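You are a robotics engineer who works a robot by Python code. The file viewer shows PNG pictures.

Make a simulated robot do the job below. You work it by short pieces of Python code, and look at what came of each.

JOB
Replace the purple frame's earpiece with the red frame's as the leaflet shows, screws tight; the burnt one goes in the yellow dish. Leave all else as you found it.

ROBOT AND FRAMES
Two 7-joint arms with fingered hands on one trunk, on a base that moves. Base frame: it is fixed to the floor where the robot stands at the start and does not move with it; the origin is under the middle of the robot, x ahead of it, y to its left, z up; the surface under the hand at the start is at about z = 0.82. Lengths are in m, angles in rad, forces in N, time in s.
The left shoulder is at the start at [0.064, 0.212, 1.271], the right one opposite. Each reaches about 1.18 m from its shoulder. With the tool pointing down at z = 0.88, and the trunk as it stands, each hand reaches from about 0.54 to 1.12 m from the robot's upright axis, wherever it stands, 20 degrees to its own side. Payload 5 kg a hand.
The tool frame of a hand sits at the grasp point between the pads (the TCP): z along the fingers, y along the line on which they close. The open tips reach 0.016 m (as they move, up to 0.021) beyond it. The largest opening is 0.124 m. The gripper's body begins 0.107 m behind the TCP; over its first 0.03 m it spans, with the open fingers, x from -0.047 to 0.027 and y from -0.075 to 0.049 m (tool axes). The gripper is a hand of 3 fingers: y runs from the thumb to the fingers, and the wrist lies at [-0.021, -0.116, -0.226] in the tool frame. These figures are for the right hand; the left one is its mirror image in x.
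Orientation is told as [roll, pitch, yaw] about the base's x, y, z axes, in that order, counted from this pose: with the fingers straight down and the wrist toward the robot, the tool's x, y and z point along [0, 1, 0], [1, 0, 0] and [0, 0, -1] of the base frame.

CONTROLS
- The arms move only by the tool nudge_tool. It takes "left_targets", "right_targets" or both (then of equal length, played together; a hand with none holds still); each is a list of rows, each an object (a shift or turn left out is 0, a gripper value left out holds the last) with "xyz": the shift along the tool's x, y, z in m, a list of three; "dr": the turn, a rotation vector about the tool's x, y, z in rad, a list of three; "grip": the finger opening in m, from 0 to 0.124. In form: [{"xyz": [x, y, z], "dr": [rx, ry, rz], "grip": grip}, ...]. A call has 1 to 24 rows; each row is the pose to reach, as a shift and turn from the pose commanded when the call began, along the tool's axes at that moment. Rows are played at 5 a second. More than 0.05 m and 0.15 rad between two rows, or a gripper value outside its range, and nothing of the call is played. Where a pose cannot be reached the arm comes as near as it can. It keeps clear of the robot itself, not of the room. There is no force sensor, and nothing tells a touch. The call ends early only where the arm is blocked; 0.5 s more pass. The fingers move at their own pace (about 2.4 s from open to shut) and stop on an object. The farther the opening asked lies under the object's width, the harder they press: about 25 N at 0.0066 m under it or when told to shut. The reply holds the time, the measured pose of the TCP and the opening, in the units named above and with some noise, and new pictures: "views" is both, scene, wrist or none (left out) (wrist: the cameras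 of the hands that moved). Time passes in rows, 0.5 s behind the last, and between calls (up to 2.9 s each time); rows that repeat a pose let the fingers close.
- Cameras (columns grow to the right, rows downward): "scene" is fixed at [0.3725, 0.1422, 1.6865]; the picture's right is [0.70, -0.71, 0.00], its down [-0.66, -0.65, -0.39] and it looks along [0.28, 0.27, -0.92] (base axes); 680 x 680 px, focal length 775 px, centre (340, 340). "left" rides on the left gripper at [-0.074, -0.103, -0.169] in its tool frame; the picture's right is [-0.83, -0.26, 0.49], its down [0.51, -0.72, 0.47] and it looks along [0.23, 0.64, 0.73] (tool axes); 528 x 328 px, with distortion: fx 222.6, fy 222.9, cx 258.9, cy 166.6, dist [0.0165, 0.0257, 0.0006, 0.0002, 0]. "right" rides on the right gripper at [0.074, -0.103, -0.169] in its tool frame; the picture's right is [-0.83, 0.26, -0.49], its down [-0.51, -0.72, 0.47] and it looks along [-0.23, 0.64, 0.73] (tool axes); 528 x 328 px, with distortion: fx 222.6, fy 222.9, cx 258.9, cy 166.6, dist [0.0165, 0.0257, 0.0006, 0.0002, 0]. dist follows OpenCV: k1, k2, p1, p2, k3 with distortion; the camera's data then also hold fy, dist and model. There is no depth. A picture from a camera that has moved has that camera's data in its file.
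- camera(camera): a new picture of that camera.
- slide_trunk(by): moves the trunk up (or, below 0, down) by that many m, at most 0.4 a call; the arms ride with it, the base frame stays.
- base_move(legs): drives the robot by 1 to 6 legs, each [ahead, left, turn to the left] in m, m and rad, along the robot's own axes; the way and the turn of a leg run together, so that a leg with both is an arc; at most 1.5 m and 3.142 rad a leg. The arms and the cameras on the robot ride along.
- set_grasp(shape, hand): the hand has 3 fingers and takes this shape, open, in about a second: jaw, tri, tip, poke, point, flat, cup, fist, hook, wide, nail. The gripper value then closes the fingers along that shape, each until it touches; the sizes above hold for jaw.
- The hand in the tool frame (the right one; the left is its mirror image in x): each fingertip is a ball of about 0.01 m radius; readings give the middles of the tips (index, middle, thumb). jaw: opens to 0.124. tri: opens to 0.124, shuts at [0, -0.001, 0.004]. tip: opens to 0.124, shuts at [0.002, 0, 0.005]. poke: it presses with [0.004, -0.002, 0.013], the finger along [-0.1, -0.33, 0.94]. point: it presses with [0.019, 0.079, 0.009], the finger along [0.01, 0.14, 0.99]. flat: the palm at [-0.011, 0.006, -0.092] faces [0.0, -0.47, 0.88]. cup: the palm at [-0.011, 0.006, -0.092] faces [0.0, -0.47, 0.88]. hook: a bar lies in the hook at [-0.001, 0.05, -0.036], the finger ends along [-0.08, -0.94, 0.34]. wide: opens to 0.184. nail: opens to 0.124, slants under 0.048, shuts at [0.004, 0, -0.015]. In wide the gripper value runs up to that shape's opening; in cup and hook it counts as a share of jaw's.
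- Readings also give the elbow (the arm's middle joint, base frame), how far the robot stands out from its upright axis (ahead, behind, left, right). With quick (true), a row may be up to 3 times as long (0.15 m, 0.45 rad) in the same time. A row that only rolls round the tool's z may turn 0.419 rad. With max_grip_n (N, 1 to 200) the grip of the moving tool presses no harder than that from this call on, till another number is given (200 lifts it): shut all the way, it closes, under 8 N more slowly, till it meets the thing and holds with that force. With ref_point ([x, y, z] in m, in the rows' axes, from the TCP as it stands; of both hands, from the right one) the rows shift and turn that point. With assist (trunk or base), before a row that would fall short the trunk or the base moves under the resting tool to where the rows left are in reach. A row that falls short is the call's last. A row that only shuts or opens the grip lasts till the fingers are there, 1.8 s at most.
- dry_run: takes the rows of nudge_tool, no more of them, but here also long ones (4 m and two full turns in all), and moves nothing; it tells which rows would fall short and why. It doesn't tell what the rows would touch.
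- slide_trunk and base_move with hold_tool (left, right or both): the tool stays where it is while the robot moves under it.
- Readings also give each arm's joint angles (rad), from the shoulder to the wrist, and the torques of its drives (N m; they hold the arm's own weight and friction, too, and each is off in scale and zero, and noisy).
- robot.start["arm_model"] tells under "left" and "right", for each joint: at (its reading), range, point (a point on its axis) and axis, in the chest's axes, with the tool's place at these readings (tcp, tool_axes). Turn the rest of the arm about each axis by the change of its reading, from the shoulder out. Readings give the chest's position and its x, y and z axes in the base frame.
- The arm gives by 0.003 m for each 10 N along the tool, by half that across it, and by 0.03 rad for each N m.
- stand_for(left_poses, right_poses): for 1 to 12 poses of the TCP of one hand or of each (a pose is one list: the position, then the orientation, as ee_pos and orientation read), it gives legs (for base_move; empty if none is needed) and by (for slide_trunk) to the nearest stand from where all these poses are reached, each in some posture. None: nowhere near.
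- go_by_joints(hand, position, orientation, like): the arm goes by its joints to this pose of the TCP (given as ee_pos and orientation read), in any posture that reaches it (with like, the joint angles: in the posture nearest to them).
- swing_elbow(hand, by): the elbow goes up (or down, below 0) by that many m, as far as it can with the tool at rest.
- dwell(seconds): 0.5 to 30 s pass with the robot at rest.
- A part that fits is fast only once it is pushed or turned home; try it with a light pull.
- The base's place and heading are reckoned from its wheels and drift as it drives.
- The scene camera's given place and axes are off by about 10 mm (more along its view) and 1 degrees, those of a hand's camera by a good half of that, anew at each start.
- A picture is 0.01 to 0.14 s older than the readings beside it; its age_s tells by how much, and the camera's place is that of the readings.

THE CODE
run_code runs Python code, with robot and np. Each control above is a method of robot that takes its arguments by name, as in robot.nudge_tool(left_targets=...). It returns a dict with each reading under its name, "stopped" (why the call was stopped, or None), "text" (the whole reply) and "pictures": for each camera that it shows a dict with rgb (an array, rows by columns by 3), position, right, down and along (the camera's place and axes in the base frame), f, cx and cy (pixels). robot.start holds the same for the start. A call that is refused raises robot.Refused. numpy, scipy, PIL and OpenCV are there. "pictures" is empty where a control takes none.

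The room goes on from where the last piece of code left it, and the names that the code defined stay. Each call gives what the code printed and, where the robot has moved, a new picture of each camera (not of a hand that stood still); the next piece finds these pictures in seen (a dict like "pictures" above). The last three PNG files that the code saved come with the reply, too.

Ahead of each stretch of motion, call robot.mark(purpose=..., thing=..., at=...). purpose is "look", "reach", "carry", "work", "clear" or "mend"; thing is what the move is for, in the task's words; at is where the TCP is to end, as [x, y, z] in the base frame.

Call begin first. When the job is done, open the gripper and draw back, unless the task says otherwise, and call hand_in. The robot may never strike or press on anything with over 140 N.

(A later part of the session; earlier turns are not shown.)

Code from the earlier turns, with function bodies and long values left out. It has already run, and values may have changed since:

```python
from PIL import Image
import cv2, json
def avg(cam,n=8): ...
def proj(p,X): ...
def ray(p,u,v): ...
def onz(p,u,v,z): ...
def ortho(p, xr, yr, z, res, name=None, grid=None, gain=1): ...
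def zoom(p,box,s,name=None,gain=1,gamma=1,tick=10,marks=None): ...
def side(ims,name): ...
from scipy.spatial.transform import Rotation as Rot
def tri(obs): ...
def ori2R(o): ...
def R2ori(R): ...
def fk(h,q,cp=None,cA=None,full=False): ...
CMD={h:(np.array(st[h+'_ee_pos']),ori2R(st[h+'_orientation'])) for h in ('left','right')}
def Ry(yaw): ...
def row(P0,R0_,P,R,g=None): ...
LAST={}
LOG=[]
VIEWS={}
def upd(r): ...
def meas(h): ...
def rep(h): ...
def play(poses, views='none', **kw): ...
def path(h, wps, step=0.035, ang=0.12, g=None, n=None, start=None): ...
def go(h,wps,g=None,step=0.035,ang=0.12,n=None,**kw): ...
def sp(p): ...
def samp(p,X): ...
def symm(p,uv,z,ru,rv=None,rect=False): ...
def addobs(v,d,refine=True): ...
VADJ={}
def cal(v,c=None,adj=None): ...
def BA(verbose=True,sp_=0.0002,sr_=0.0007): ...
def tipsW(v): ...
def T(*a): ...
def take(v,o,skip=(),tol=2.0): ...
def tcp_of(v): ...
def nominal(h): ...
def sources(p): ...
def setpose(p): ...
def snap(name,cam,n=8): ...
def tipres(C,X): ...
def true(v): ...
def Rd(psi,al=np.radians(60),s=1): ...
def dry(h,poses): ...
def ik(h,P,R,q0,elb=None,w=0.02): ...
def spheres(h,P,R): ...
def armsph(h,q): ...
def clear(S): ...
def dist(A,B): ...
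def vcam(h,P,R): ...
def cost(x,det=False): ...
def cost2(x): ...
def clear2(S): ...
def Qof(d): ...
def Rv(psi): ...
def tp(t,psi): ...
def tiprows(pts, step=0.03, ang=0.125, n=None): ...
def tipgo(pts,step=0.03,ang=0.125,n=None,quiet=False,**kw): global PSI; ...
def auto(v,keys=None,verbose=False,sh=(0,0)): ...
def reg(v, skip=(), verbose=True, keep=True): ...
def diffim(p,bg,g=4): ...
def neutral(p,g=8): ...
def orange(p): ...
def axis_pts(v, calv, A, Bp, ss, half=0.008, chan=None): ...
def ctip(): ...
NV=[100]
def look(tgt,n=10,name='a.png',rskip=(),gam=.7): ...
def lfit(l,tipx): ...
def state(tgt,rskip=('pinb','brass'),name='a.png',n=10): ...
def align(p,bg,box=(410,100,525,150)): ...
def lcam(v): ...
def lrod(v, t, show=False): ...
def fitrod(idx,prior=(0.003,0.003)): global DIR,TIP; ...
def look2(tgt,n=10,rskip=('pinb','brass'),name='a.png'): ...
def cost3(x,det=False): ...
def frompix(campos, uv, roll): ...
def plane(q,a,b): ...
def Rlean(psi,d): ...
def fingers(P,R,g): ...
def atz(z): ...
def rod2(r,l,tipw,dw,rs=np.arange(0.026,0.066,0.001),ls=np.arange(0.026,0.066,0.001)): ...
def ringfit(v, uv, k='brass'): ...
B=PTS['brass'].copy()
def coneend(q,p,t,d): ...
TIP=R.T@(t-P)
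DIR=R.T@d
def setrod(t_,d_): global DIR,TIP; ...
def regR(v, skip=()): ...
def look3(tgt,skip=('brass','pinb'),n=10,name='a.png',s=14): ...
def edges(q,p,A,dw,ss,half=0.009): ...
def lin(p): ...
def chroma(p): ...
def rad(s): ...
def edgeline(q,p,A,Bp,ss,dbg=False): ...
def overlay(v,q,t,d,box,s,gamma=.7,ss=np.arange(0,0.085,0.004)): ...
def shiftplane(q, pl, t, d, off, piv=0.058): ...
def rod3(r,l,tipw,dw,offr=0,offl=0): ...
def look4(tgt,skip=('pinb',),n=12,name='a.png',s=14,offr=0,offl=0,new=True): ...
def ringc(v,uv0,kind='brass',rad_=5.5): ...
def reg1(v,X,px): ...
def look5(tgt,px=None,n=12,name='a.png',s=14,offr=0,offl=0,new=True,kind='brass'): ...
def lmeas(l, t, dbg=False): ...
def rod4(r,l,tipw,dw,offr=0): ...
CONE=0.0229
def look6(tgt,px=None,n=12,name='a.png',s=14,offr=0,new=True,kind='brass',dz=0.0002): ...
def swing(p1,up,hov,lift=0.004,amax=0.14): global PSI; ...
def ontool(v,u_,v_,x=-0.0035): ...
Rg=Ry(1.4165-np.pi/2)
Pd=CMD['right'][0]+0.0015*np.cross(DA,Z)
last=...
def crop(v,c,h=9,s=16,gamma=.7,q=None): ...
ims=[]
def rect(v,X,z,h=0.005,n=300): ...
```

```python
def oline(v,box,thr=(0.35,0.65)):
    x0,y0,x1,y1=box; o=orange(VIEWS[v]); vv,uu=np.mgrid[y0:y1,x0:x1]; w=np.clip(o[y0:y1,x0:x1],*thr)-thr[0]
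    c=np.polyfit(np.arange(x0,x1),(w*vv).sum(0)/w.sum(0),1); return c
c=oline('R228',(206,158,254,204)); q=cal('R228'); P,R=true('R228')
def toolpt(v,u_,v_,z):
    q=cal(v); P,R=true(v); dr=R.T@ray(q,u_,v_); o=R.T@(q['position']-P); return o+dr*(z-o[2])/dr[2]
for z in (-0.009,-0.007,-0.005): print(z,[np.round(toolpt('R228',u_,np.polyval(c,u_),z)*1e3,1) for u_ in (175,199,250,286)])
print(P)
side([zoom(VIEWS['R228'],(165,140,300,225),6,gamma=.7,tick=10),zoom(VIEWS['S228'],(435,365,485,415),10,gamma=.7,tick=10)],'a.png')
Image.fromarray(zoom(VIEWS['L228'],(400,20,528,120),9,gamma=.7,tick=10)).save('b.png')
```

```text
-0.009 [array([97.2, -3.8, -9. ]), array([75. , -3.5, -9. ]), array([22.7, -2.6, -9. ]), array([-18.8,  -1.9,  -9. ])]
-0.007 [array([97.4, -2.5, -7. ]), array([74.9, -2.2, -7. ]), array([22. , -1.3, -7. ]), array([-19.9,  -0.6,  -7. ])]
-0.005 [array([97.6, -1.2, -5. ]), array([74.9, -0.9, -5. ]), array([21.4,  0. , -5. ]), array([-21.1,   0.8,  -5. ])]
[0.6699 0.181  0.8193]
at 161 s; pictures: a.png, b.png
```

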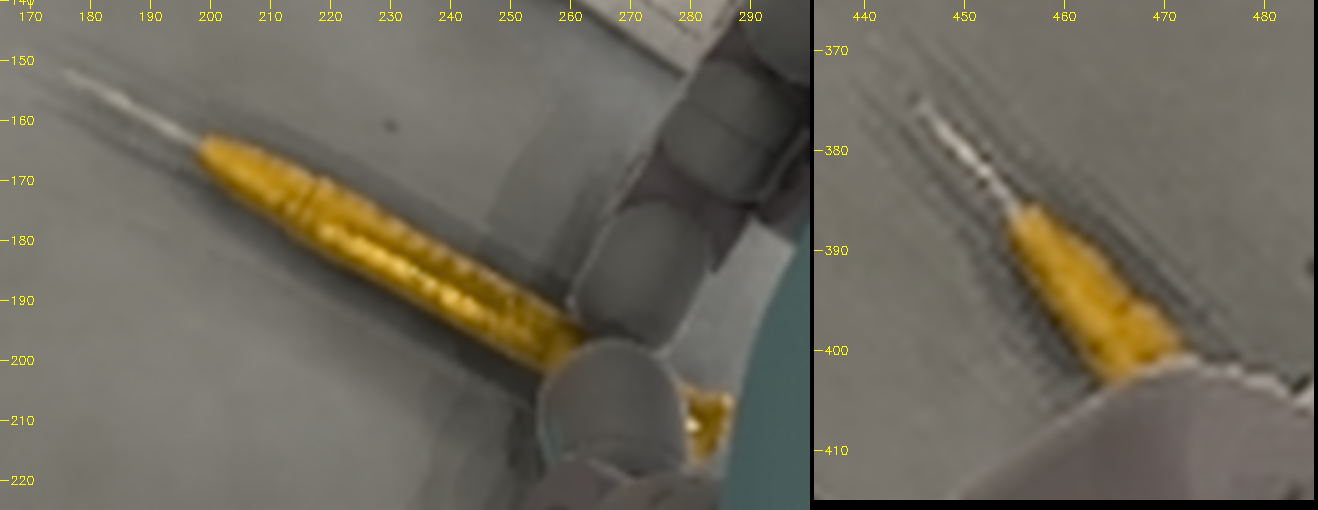

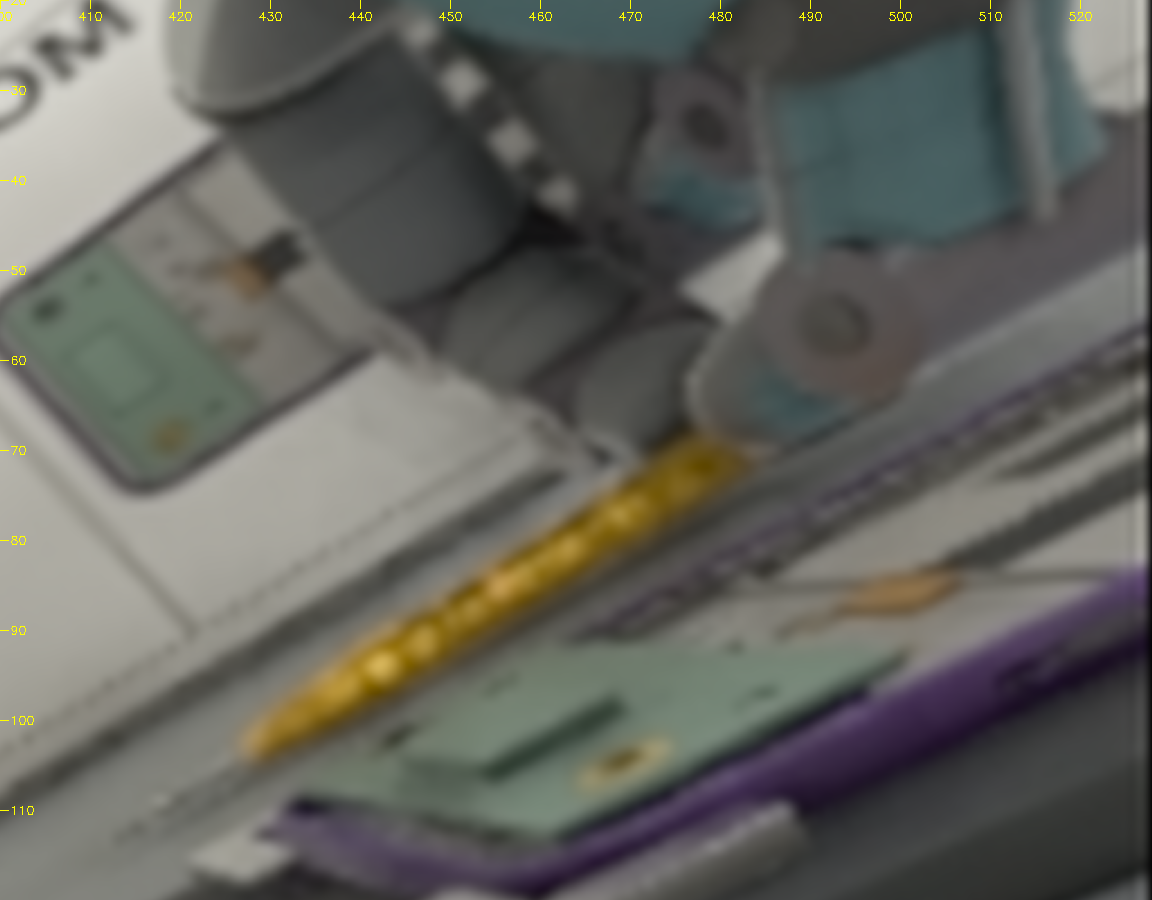

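```python
def rodg(r,l,tipw,dw,rs=np.arange(0.026,0.075,0.001),ls=np.arange(0.026,0.075,0.001)):
    t,d,ang=rod2(r,l,tipw,dw,rs,ls); ce=coneend(cal(r),VIEWS[r],t,d); t=t-(ce-CONE)*d; P,R=true(r); tt=R.T@(t-P); dt=R.T@d
    print(r,'ang %d'%ang,'tip',np.round(t,4),'in tool',np.round(tt*1e3,1),'twist %.1f ytilt %.1f'%(np.degrees(np.arcsin(dt[2])),np.degrees(np.arcsin(dt[1]))),'at grip',np.round((tt-dt*(tt[0]-0.005)/dt[0])*1e3,1)); return t,d,tt,dt
P,R=true('R228'); t,d,tt,dt=rodg('R228','L228',P+R@np.array([0.0975,-0.0025,-0.007]),R@np.array([1,-0.016,0]))
P,R=true('R226'); rodg('R226','L226',P+R@np.array([0.085,-0.05,-0.007]),R@np.array([0.866,-0.5,0]),ls=np.arange(0.026,0.06,0.001))
TIPo,DIRo=TIP.copy(),DIR.copy(); setrod(tt,dt)
SL=armsph('left',np.array(LAST['left_joint angles'])); q=np.array(LAST['right_joint angles'])
Ph,Rh,_=tp(B+[0,0,0.02],1.3); Pc,Rc=CMD['right']
def Rint(Ra,Rb,f): return Rot.from_rotvec(f*Rot.from_matrix(Rb@Ra.T).as_rotvec()).as_matrix()@Ra
wps=[(Pc+[-0.002,0.002,0.03],Rint(Rc,Rh,0.04)),(np.array([0.62,0.215,0.935]),Rint(Rc,Rh,0.45)),(Ph,Rh)]
rows=path('right',wps,0.03,0.125)
for P,R,g in rows:
    q,e=ik('right',P,R,q); S=armsph('right',q); print(np.round(P,3),'tip',np.round(P+R@TIP,3),np.round(q,2),clear2(S),'%.3f'%dist(S,SL))
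for psi in np.arange(0.9,3.41,0.3):
    P,R,_=tp(B,psi); q,e=ik('right',P,R,q); S=armsph('right',q); print('%.1f'%psi,'cam',np.round(S[7,:3],3),np.round(q,2),clear2(S),'%.3f'%dist(S,SL),'elbow %.3f'%S[12,2])
```

```text
R228 ang 42 tip [0.6834 0.2779 0.8256] in tool [97.8 -1.6 -6.5] twist 1.4 ytilt -0.5 at grip [ 5.  -0.8 -8.6]
R226 ang 59 tip [0.6319 0.2719 0.8566] in tool [ 84.3 -51.  -18.6] twist -4.7 ytilt -32.0 at grip [  5.   -1.3 -10.8]
[0.669 0.181 0.837] tip [0.68  0.279 0.841] [ 1.37  0.15 -1.33  1.71  0.29 -1.73  1.43] [0.26  0.    0.029 0.129] 0.196
[0.667 0.183 0.852] tip [0.675 0.281 0.853] [ 1.4   0.14 -1.35  1.73  0.28 -1.76  1.4 ] [0.258 0.015 0.04  0.132] 0.191
[0.665 0.185 0.866] tip [0.669 0.283 0.862] [ 1.43  0.13 -1.38  1.74  0.27 -1.79  1.37] [0.254 0.028 0.051 0.129] 0.183
[0.66  0.188 0.88 ] tip [0.66  0.286 0.87 ] [ 1.46  0.12 -1.41  1.76  0.25 -1.81  1.33] [0.251 0.04  0.065 0.127] 0.174
[0.655 0.192 0.893] tip [0.649 0.288 0.876] [ 1.5   0.1  -1.46  1.78  0.23 -1.84  1.29] [0.249 0.053 0.079 0.125] 0.165
[0.648 0.196 0.906] tip [0.637 0.29  0.88 ] [ 1.53  0.09 -1.51  1.8   0.2  -1.87  1.24] [0.248 0.064 0.093 0.123] 0.156
[0.64  0.201 0.917] tip [0.624 0.292 0.883] [ 1.57  0.07 -1.57  1.82  0.17 -1.89  1.19] [0.249 0.075 0.107 0.122] 0.145
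[0.631 0.207 0.926] tip [0.612 0.293 0.883] [ 1.61  0.04 -1.63  1.84  0.14 -1.9   1.13] [0.252 0.083 0.121 0.121] 0.136
[0.623 0.213 0.933] tip [0.6   0.293 0.881] [ 1.65  0.02 -1.69  1.85  0.11 -1.92  1.08] [0.257 0.09  0.133 0.121] 0.130
[0.615 0.219 0.938] tip [0.59  0.293 0.878] [ 1.69 -0.   -1.76  1.87  0.09 -1.92  1.03] [0.251 0.094 0.145 0.12 ] 0.128
[0.607 0.226 0.942] tip [0.581 0.292 0.875] [ 1.72 -0.03 -1.82  1.88  0.06 -1.93  0.98] [0.245 0.099 0.157 0.121] 0.127
[0.599 0.233 0.946] tip [0.572 0.292 0.872] [ 1.75 -0.06 -1.87  1.89  0.03 -1.93  0.93] [0.239 0.103 0.168 0.121] 0.120
[0.591 0.241 0.95 ] tip [0.564 0.291 0.87 ] [ 1.78 -0.09 -1.93  1.9   0.01 -1.92  0.89] [0.231 0.107 0.179 0.121] 0.117
[0.583 0.249 0.952] tip [0.558 0.291 0.868] [ 1.81 -0.11 -1.98  1.91 -0.01 -1.92  0.84] [0.224 0.11  0.191 0.123] 0.110
[0.575 0.257 0.955] tip [0.552 0.291 0.866] [ 1.84 -0.14 -2.03  1.91 -0.03 -1.91  0.79] [0.217 0.114 0.201 0.125] 0.103
[0.567 0.264 0.957] tip [0.547 0.291 0.865] [ 1.87 -0.17 -2.08  1.92 -0.05 -1.9   0.75] [0.211 0.116 0.211 0.127] 0.099
[0.56  0.272 0.958] tip [0.543 0.291 0.863] [ 1.89 -0.2  -2.12  1.92 -0.06 -1.89  0.71] [0.206 0.117 0.22  0.13 ] 0.096
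[0.553 0.279 0.959] tip [0.539 0.292 0.863] [ 1.92 -0.23 -2.16  1.93 -0.07 -1.88  0.68] [0.201 0.115 0.228 0.133] 0.095
[0.548 0.286 0.959] tip [0.536 0.292 0.862] [ 1.94 -0.25 -2.19  1.93 -0.09 -1.87  0.64] [0.198 0.114 0.235 0.136] 0.094
[0.542 0.292 0.959] tip [0.534 0.293 0.862] [ 1.95 -0.27 -2.21  1.94 -0.09 -1.86  0.62] [0.194 0.111 0.241 0.138] 0.090
0.9 cam [0.343 0.313 0.869] [ 1.42 -0.21 -1.85  1.68 -0.53 -2.01  0.1 ] [0.181 0.089 0.225 0.124] -0.003 elbow 1.013
1.2 cam [0.346 0.256 0.869] [ 1.5  -0.09 -1.92  1.86 -0.53 -1.78  0.14] [0.191 0.092 0.231 0.127] 0.066 elbow 1.034
1.5 cam [0.366 0.202 0.869] [ 1.59  0.03 -1.99  1.98 -0.55 -1.51  0.22] [0.203 0.088 0.232 0.131] 0.098 elbow 1.070
1.8 cam [0.4   0.156 0.869] [ 1.7   0.15 -2.06  2.04 -0.64 -1.19  0.35] [0.219 0.053 0.227 0.138] 0.110 elbow 1.117
2.1 cam [0.447 0.123 0.869] [ 1.79  0.25 -2.11  2.03 -0.86 -0.83  0.58] [0.232 0.024 0.222 0.137] 0.125 elbow 1.156
2.4 cam [0.501 0.105 0.869] [ 1.91  0.27 -2.19  1.94 -1.35 -0.62  1.11] [0.236 0.024 0.204 0.132] 0.141 elbow 1.208
2.7 cam [0.558 0.103 0.869] [ 2.1   0.12 -2.42  1.8  -1.82 -0.83  1.69] [0.242 0.024 0.152 0.127] 0.144 elbow 1.296
3.0 cam [0.613 0.119 0.869] [ 2.17 -0.02 -2.55  1.6  -2.1  -1.11  2.  ] [0.247 0.024 0.093 0.125] 0.150 elbow 1.325
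3.3 cam [0.661 0.15  0.869] [ 2.13 -0.1  -2.57  1.37 -2.37 -1.36  2.22] [0.24  0.024 0.037 0.124] 0.157 elbow 1.306
at 161 s; pictures: none, as the robot has not moved
```

```python
print(dry('right',[(P,R) for P,R,g in rows]))
robot.mark(purpose='carry',thing='screwdriver',at=[float(x) for x in Ph])
r=play({'right':[(CMD['right'][0]+[0,0,0.007],CMD['right'][1],None)]+rows}); PSI=1.3; rep('right'); print(LAST['right_fingertips'])
snap('R229','right',12); snap('L229','left',12); NV[0]=129
side([zoom(VIEWS['R229'],(140,120,300,230),5,gamma=.7,tick=10),zoom(VIEWS['L229'],(390,0,500,120),5,gamma=.7,tick=10)],'b.png')
```

```text
every row is in reach
right t 165.7 pos [0.5428 0.2933 0.9595] ori [-1.549, -0.01, 1.311] err mm [0.5 1.7 0.2] rot mrad [ 1. -2.  3.] gap 0.0 elbow [0.4873, -0.152, 1.0518] 
   q [1.552, -0.052, -1.922, 1.937, -0.504, -1.712, 0.14] tau [30.24, -8.28, 17.34, 5.17, -1.75, -0.13, 0.42] stopped None
[[0.0072, 0.0084, -0.0143], [-0.0133, -0.0031, -0.072], [0.0041, -0.0133, -0.0164]]
at 166 s; pictures: scene, right, b.png
```

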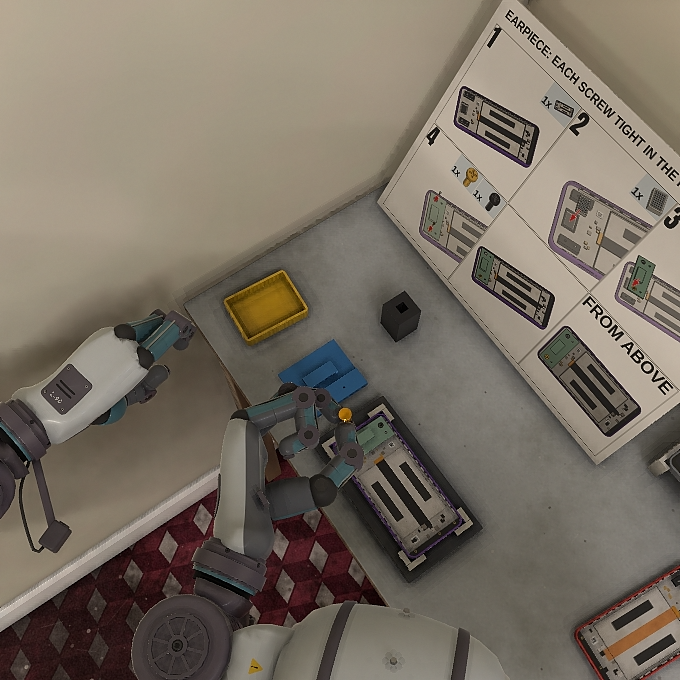

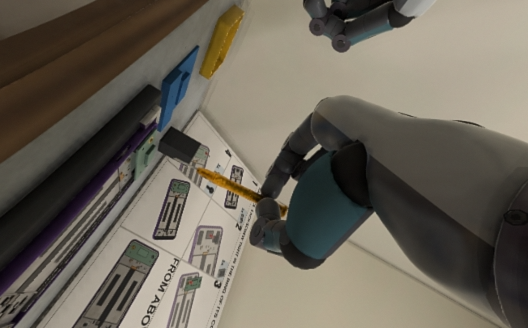

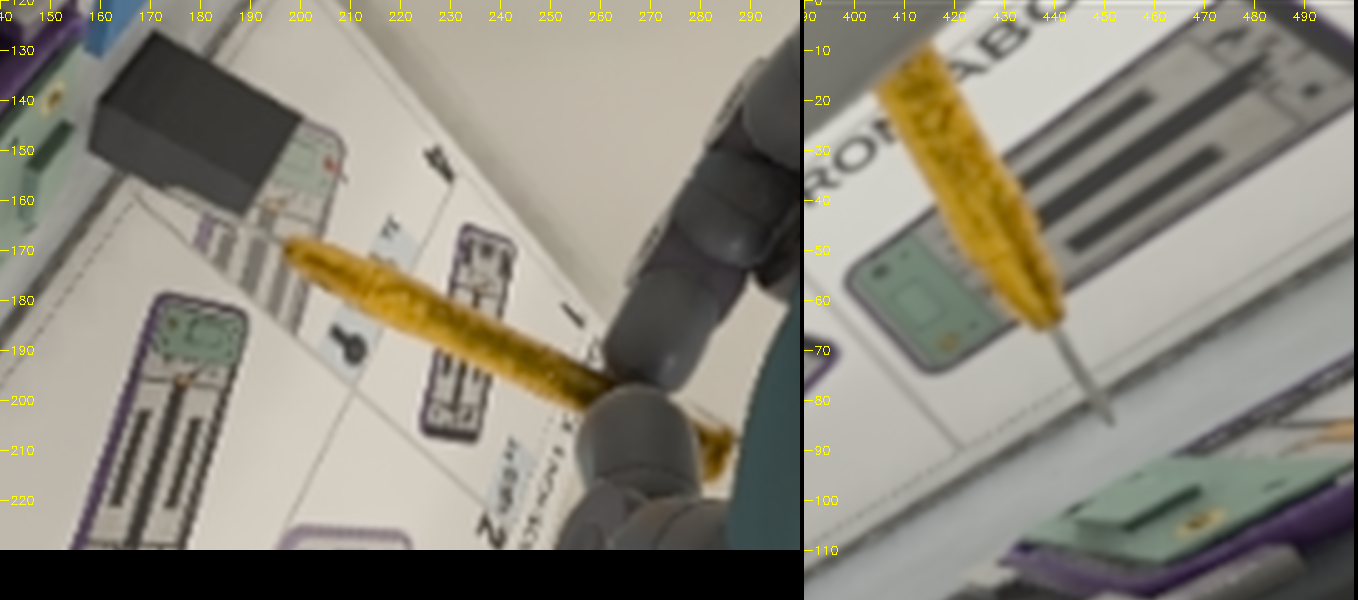

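```python
VADJ['R229']=np.zeros(6); px=ringc('R229',proj(cal('R229'),B)+[1,-0.5],'brass',4.5); print(px-proj(cal('R229'),B)); reg1('R229',B+[0,0,0.0002],px)
P,R=true('R229'); t,d,tt,dt=rodg('R229','L229',P+R@TIP+[0,0.004,0],R@DIR,rs=np.arange(0.026,0.078,0.001),ls=np.arange(0.026,0.062,0.001)); print((t-B)*1e3,d)
ql,bg=lcam('L229'); D=diffim(VIEWS['L229'],bg,3)
n=np.cross(d,t-ql['position']); n/=np.linalg.norm(n)
ss=np.arange(-0.004,0.030,0.00005); xx=np.arange(-0.005,0.005,0.00005); W=t-ss[None,:,None]*d+xx[:,None,None]*n
def strip(q,f): 
    uv=proj(q,W).astype(np.float32); im=np.ascontiguousarray(np.clip(cv2.remap(f.astype(np.float32),uv[...,0],uv[...,1],cv2.INTER_LANCZOS4),0,255).astype(np.uint8)); im=cv2.resize(im,None,fx=2,fy=2)
    for s in range(-2,30,2): c=int((s*1e-3+0.004)/0.000025); cv2.line(im,(c,0),(c,14),(255,0,0),1); cv2.putText(im,str(s),(c+2,24),0,.45,(255,0,0),1)
    cv2.line(im,(0,200),(30,200),(255,0,0),1); return im
Image.fromarray(np.vstack([strip(ql,VIEWS['L229']['fl']*1.4),strip(ql,D['fl'])])).save('a.png')
```

```text
[-0.4322 -0.9005]
R229 ang 45 tip [0.5418 0.2915 0.8631] in tool [97.1 -2.7  1.9] twist 6.1 ytilt -0.1 at grip [ 5.  -2.5 -7.9]
[ 8.1402 -1.6638 21.3965] [ 0.0837 -0.0161 -0.9964]
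at 166 s; pictures: a.png
```

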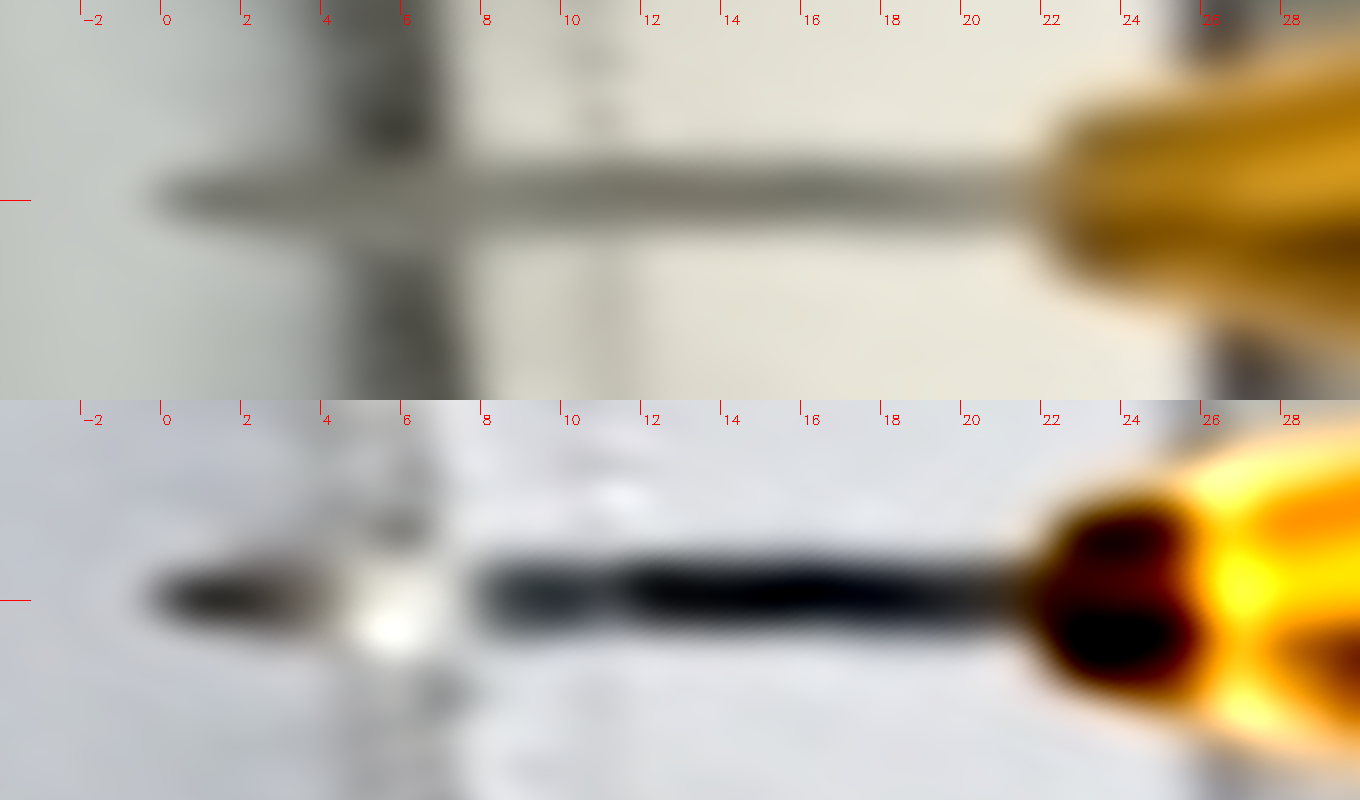

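```python
setrod(tt,dt); goal=ctip()+(B+[0,0,0.004]-t); print((goal-B)*1e3)
robot.mark(purpose='reach',thing='brass screw',at=[float(x) for x in tp(goal,PSI)[0]])
r=tipgo([(goal,PSI)],n=4); print(LAST['right_fingertips'])
t,d,tt,dt=look6(B)
```

```text
[-0.3507 -1.619   3.1154]
right t 166.9 pos [0.5434 0.2931 0.9422] ori [-1.464, -0.004, 1.305] err mm [1.3 1.4 0.6] rot mrad [ 2. -0.  3.] gap 0.0002 elbow [0.4728, -0.1667, 1.0211] 
   q [1.471, -0.024, -1.852, 1.936, -0.497, -1.662, 0.108] tau [31.99, -9.11, 16.86, 6.76, -1.83, 0.27, 0.29] stopped None
[[0.0072, 0.0084, -0.0143], [-0.0133, -0.0031, -0.072], [0.0045, -0.0133, -0.016]]
R230 t 166.9 psi 1.30 px [168.8 154.8] dpx [-0.51 -0.81] TIP-TARGET [ 0.7  -2.44  4.19] right cone +0.30 
  in tool [97.  -4.5  3.2] twist 7.0 ytilt -1.5 grip z -8.8 lean [ 0.01  -0.026] arm err(read) [0.   1.59 0.23] cmd-tgt [-0.35 -1.62  3.12]
at 167 s; pictures: scene, right, a.png
```

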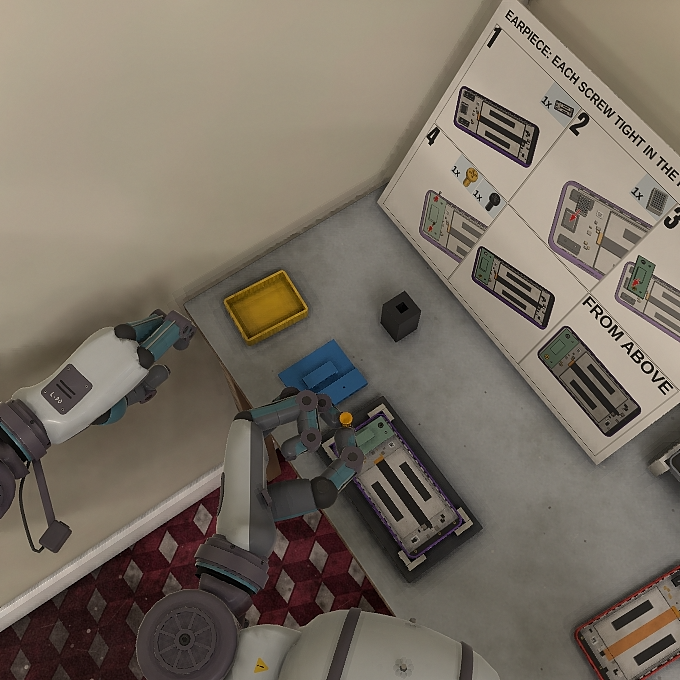

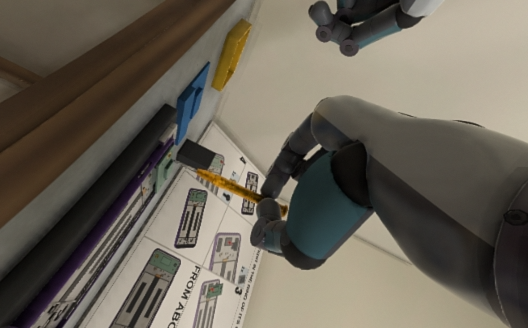

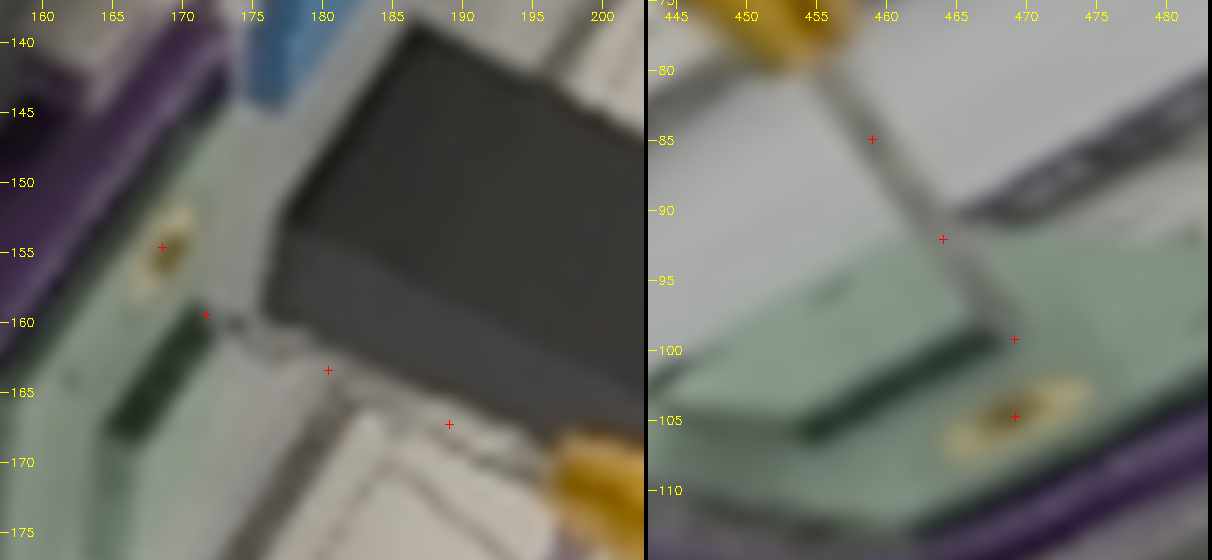

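```python
setrod(tt,dt); goal=ctip()+(B+[0,0.0003,0.0026]-t); print((goal-B)*1e3)
r=tipgo([(goal,PSI)],n=2); print(LAST['right_fingertips'])
t,d,tt,dt=look6(B)
```

```text
[-0.302  -0.9327  1.5195]
right t 167.7 pos [0.5429 0.2935 0.9404] ori [-1.447, -0.024, 1.32] err mm [0.6 1.6 0.5] rot mrad [-2.  2. -3.] gap 0.0002 elbow [0.4711, -0.1713, 1.0175] 
   q [1.468, -0.01, -1.848, 1.944, -0.501, -1.635, 0.133] tau [32.39, -9.09, 16.25, 6.82, -1.76, 0.05, 0.35] stopped None
[[0.0055, 0.0078, -0.0156], [-0.0133, -0.0031, -0.072], [0.0041, -0.0134, -0.0152]]
R231 t 167.7 psi 1.30 px [170.6 158.4] dpx [ 0.53 -0.85] TIP-TARGET [-0.58 -1.02  1.86] right cone -0.00 
  in tool [96.6 -5.3  2.5] twist 6.6 ytilt -1.8 grip z -8.8 lean [-0.01  -0.006] arm err(read) [ 0.28  1.35 -0.22] cmd-tgt [-0.3  -0.93  1.52]
at 168 s; pictures: scene, a.png
```

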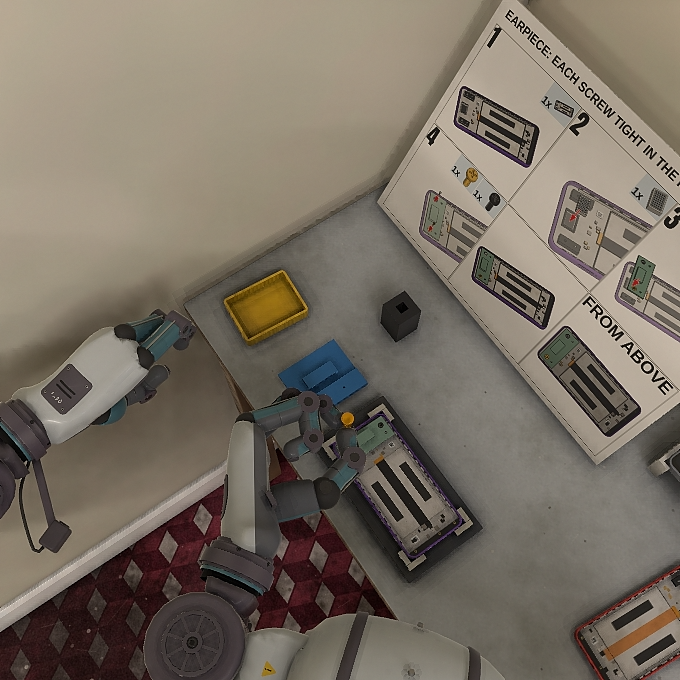

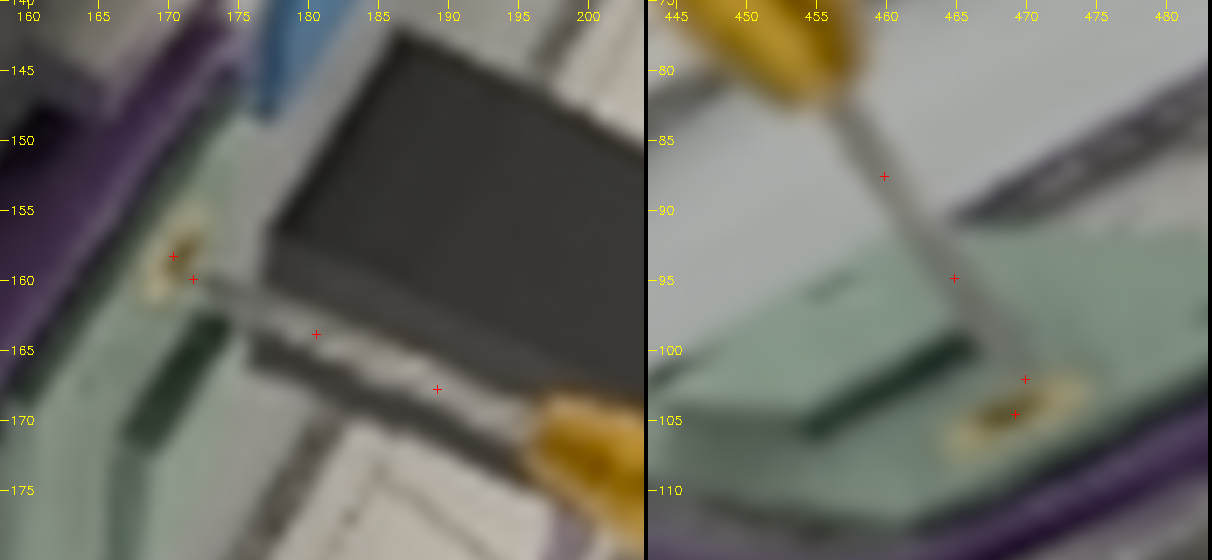

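```python
goal=ctip()+np.array([0.4,1.4,0.0])*1e-3
r=tipgo([(goal,PSI)],n=1,quiet=True)
t,d,tt,dt=look6(B,offr=0.3)
```

```text
R232 t 168.2 psi 1.30 px [170.1 159.6] dpx [ 0.82 -1.  ] TIP-TARGET [-1.01 -0.08  1.9 ] right cone -0.20 
  in tool [96.4 -5.7  1.9] twist 6.4 ytilt -2.0 grip z -9.0 lean [-0.014 -0.008] arm err(read) [ 0.03  1.41 -0.28] cmd-tgt [0.1  0.47 1.52]
at 168 s; pictures: scene, a.png
```

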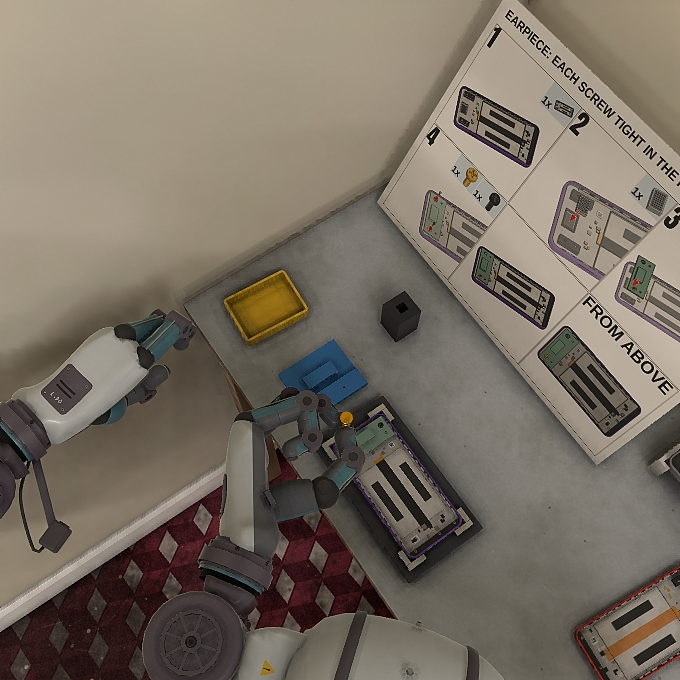

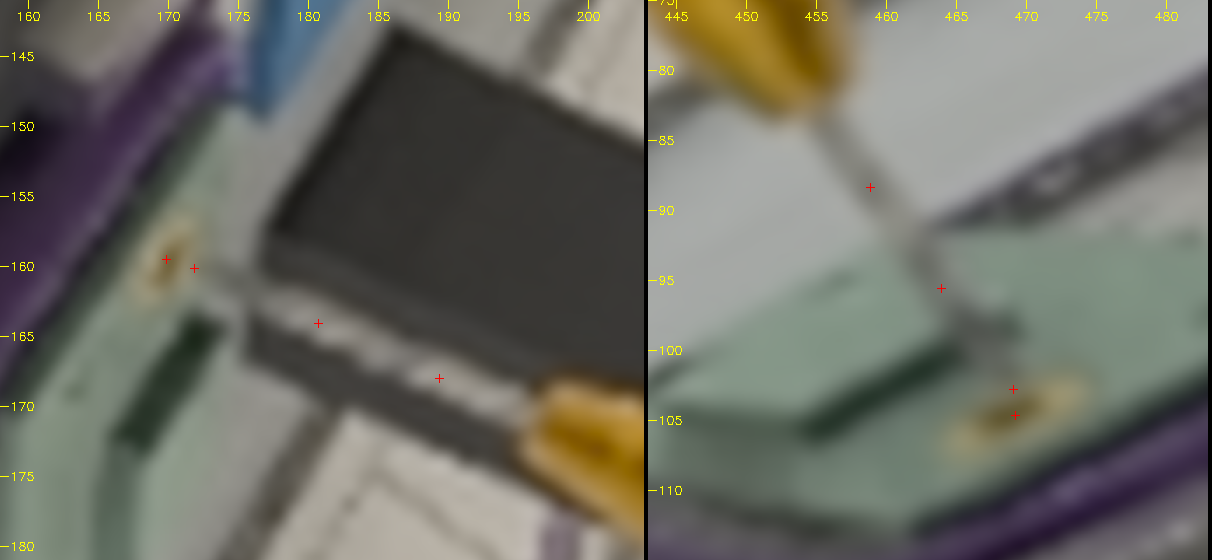

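```python
c0=ctip()+np.array([0.7,0.25,0.0])*1e-3
robot.mark(purpose='work',thing='brass screw',at=[float(x) for x in tp(c0-[0,0,0.004],PSI)[0]])
r=play({'right':[tp(c0+[0,0,z],PSI) for z in (0,-0.0015,-0.003,-0.004)]}); rep('right'); print(LAST['right_fingertips'])
t,d,tt,dt=look6(B,offr=0.3)
```

```text
right t 169.3 pos [0.5431 0.295  0.9377] ori [-1.445, -0.025, 1.321] err mm [-0.3  1.4  1.8] rot mrad [-0.  4. -2.] gap 0.0002 elbow [0.4718, -0.1727, 1.0186] 
   q [1.463, -0.012, -1.848, 1.936, -0.504, -1.63, 0.133] tau [28.0, -7.83, 15.48, 6.56, -0.86, 0.21, 0.47] stopped None
[[0.0055, 0.0078, -0.0156], [-0.0133, -0.0031, -0.072], [0.0033, -0.0142, -0.0164]]
R233 t 169.3 psi 1.30 px [171.9 161.6] dpx [-0.01 -0.37] TIP-TARGET [-0.26  0.61  0.77] right cone -0.00 
  in tool [95.3 -5.7  2.7] twist 6.9 ytilt -2.0 grip z -8.9 lean [-0.007 -0.009] arm err(read) [-0.6   1.34  1.28] cmd-tgt [ 0.8   0.72 -2.48]
at 169 s; pictures: scene, a.png
```

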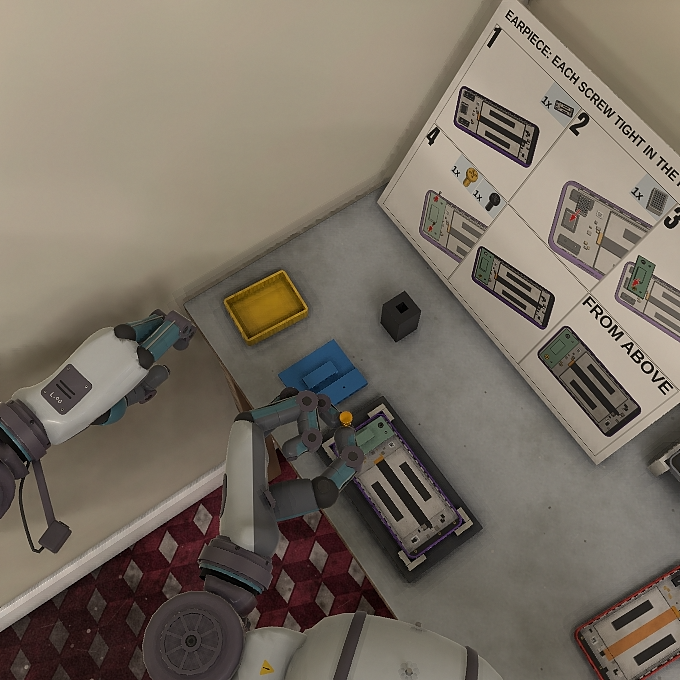

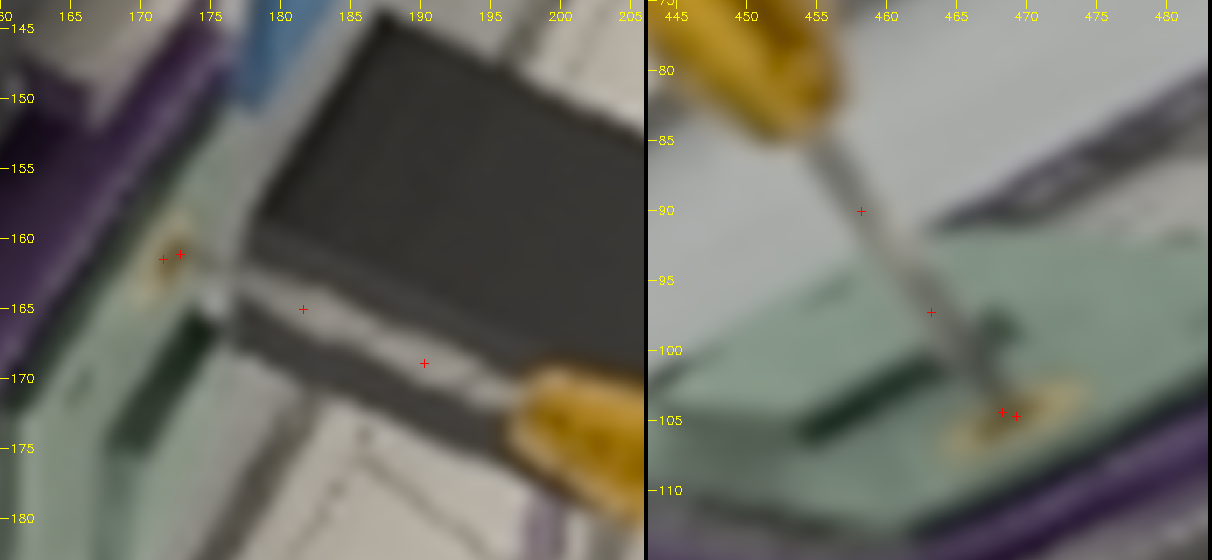

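```python
tw,yt=np.radians(6.8),np.radians(-2.0)
setrod([0.0966,-0.0057,0.0026],[np.sqrt(1-np.sin(tw)**2-np.sin(yt)**2),np.sin(yt),np.sin(tw)])
print((ctip()-B)*1e3)
goal=B+np.array([0.9,0.0,-2.6])*1e-3
robot.mark(purpose='work',thing='brass screw',at=[float(x) for x in tp(goal,2.25)[0]])
r=tipgo([(goal,2.25)],ang=0.11); print(LAST['right_fingertips'])
t,d,tt,dt=look6(B)
```

```text
[-0.0079 -0.3477 -2.0825]
right t 172.0 pos [0.5413 0.3009 0.9349] ori [-1.453, -0.036, 2.283] err mm [ 1.5  0.2 -0.6] rot mrad [ 1. -0.  2.] gap 0.0007 elbow [0.4953, -0.3555, 1.1123] 
   q [1.67, 0.368, -1.915, 2.004, -0.906, -0.433, 0.586] tau [34.01, -0.61, 17.37, 5.73, -0.27, -0.63, 0.25] stopped None
[[0.0055, 0.0078, -0.0156], [-0.0133, -0.0031, -0.072], [0.0033, -0.0142, -0.0164]]
R234 t 172.0 psi 2.25 px [177.9 161.3] dpx [2.72 0.46] TIP-TARGET [ 2.27  2.33 -0.17] right cone -2.50 
  in tool [91.7 -4.1  4.3] twist 7.1 ytilt -1.2 grip z -7.2 lean [-0.004  0.015] arm err(read) [ 0.12  0.25 -0.38] cmd-tgt [ 0.9  0.  -2.6]
at 172 s; pictures: scene, right, a.png
```

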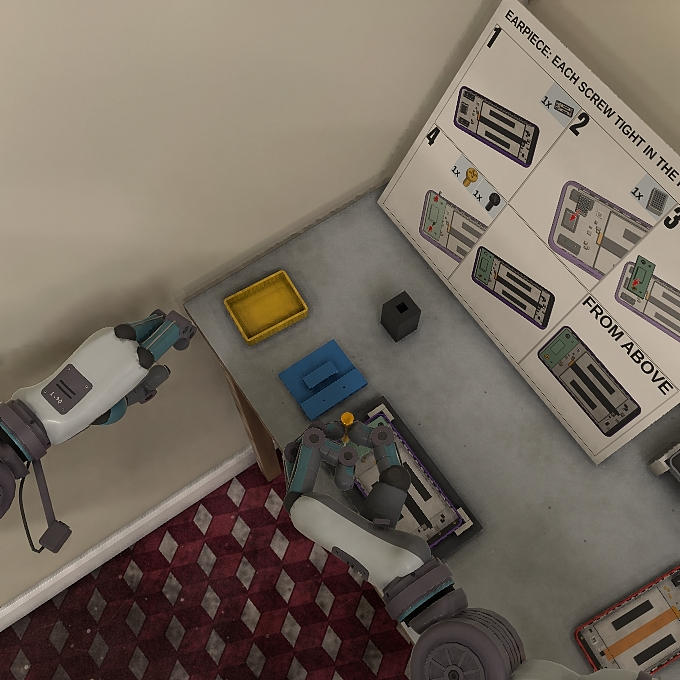

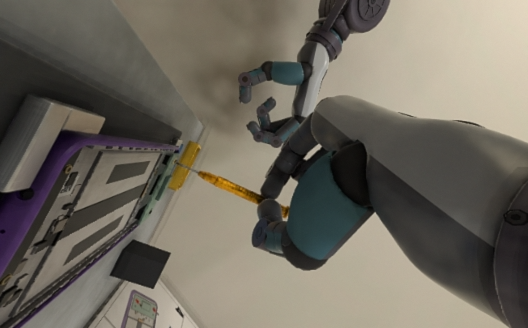

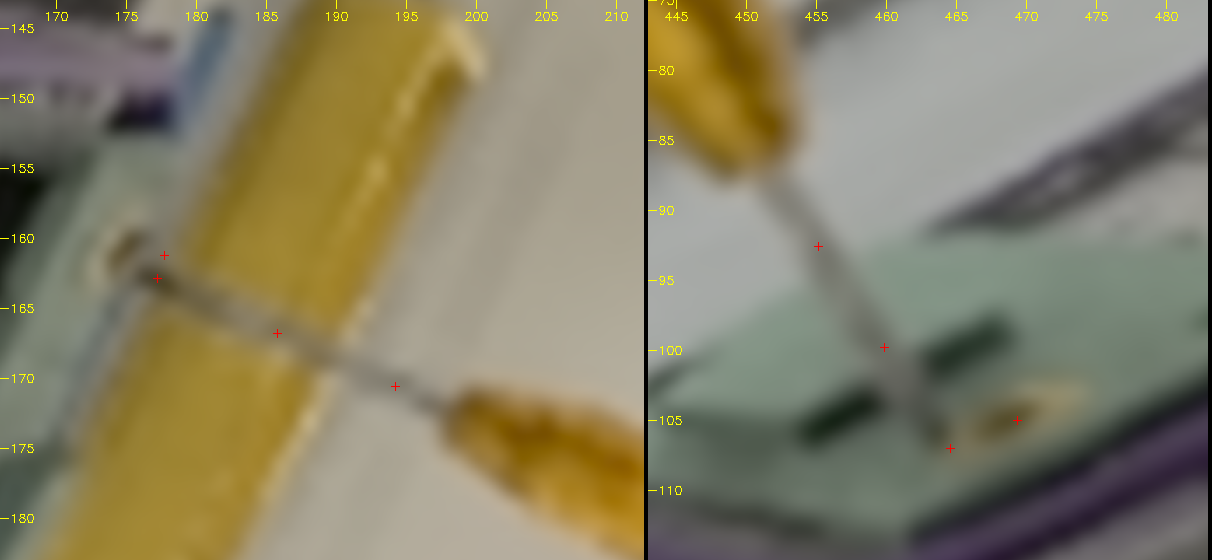

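```python
robot.mark(purpose='look',thing='screwdriver',at=[float(x) for x in CMD['left'][0]])
r=upd(robot.set_grasp(shape='hook',hand='left')); print(r['left_fingertips'],r['left_finger_gap']); snap('R235','right',8); snap('L235','left',4)
r=play({'left':[(CMD['left'][0],CMD['left'][1],0.0)]},max_grip_n=25); print(r['t'],r['left_fingertips'],r['left_finger_gap']); snap('R236','right',12); snap('L236','left',6); snap('S236','scene',4)
side([zoom(VIEWS[v],(230,40,330,160),6.5,gamma=.7,tick=10,marks=proj(cal(v),tipsW('L'+v[1:]))) for v in ('R235','R236')],'a.png')
side([zoom(VIEWS[v],(0,0,528,328),1.3,gamma=.7,tick=50) for v in ('L235','L236')],'b.png')
```

```text
[[-0.012, 0.0429, -0.0172], [0.0155, 0.0484, -0.0102], [-0.0636, 0.06, -0.0527]] 0.0402
175.5 [[-0.011, 0.0044, -0.0617], [0.0145, 0.0042, -0.0592], [-0.055, 0.0631, -0.0517]] 0.003
at 176 s; pictures: scene, left, a.png, b.png
```

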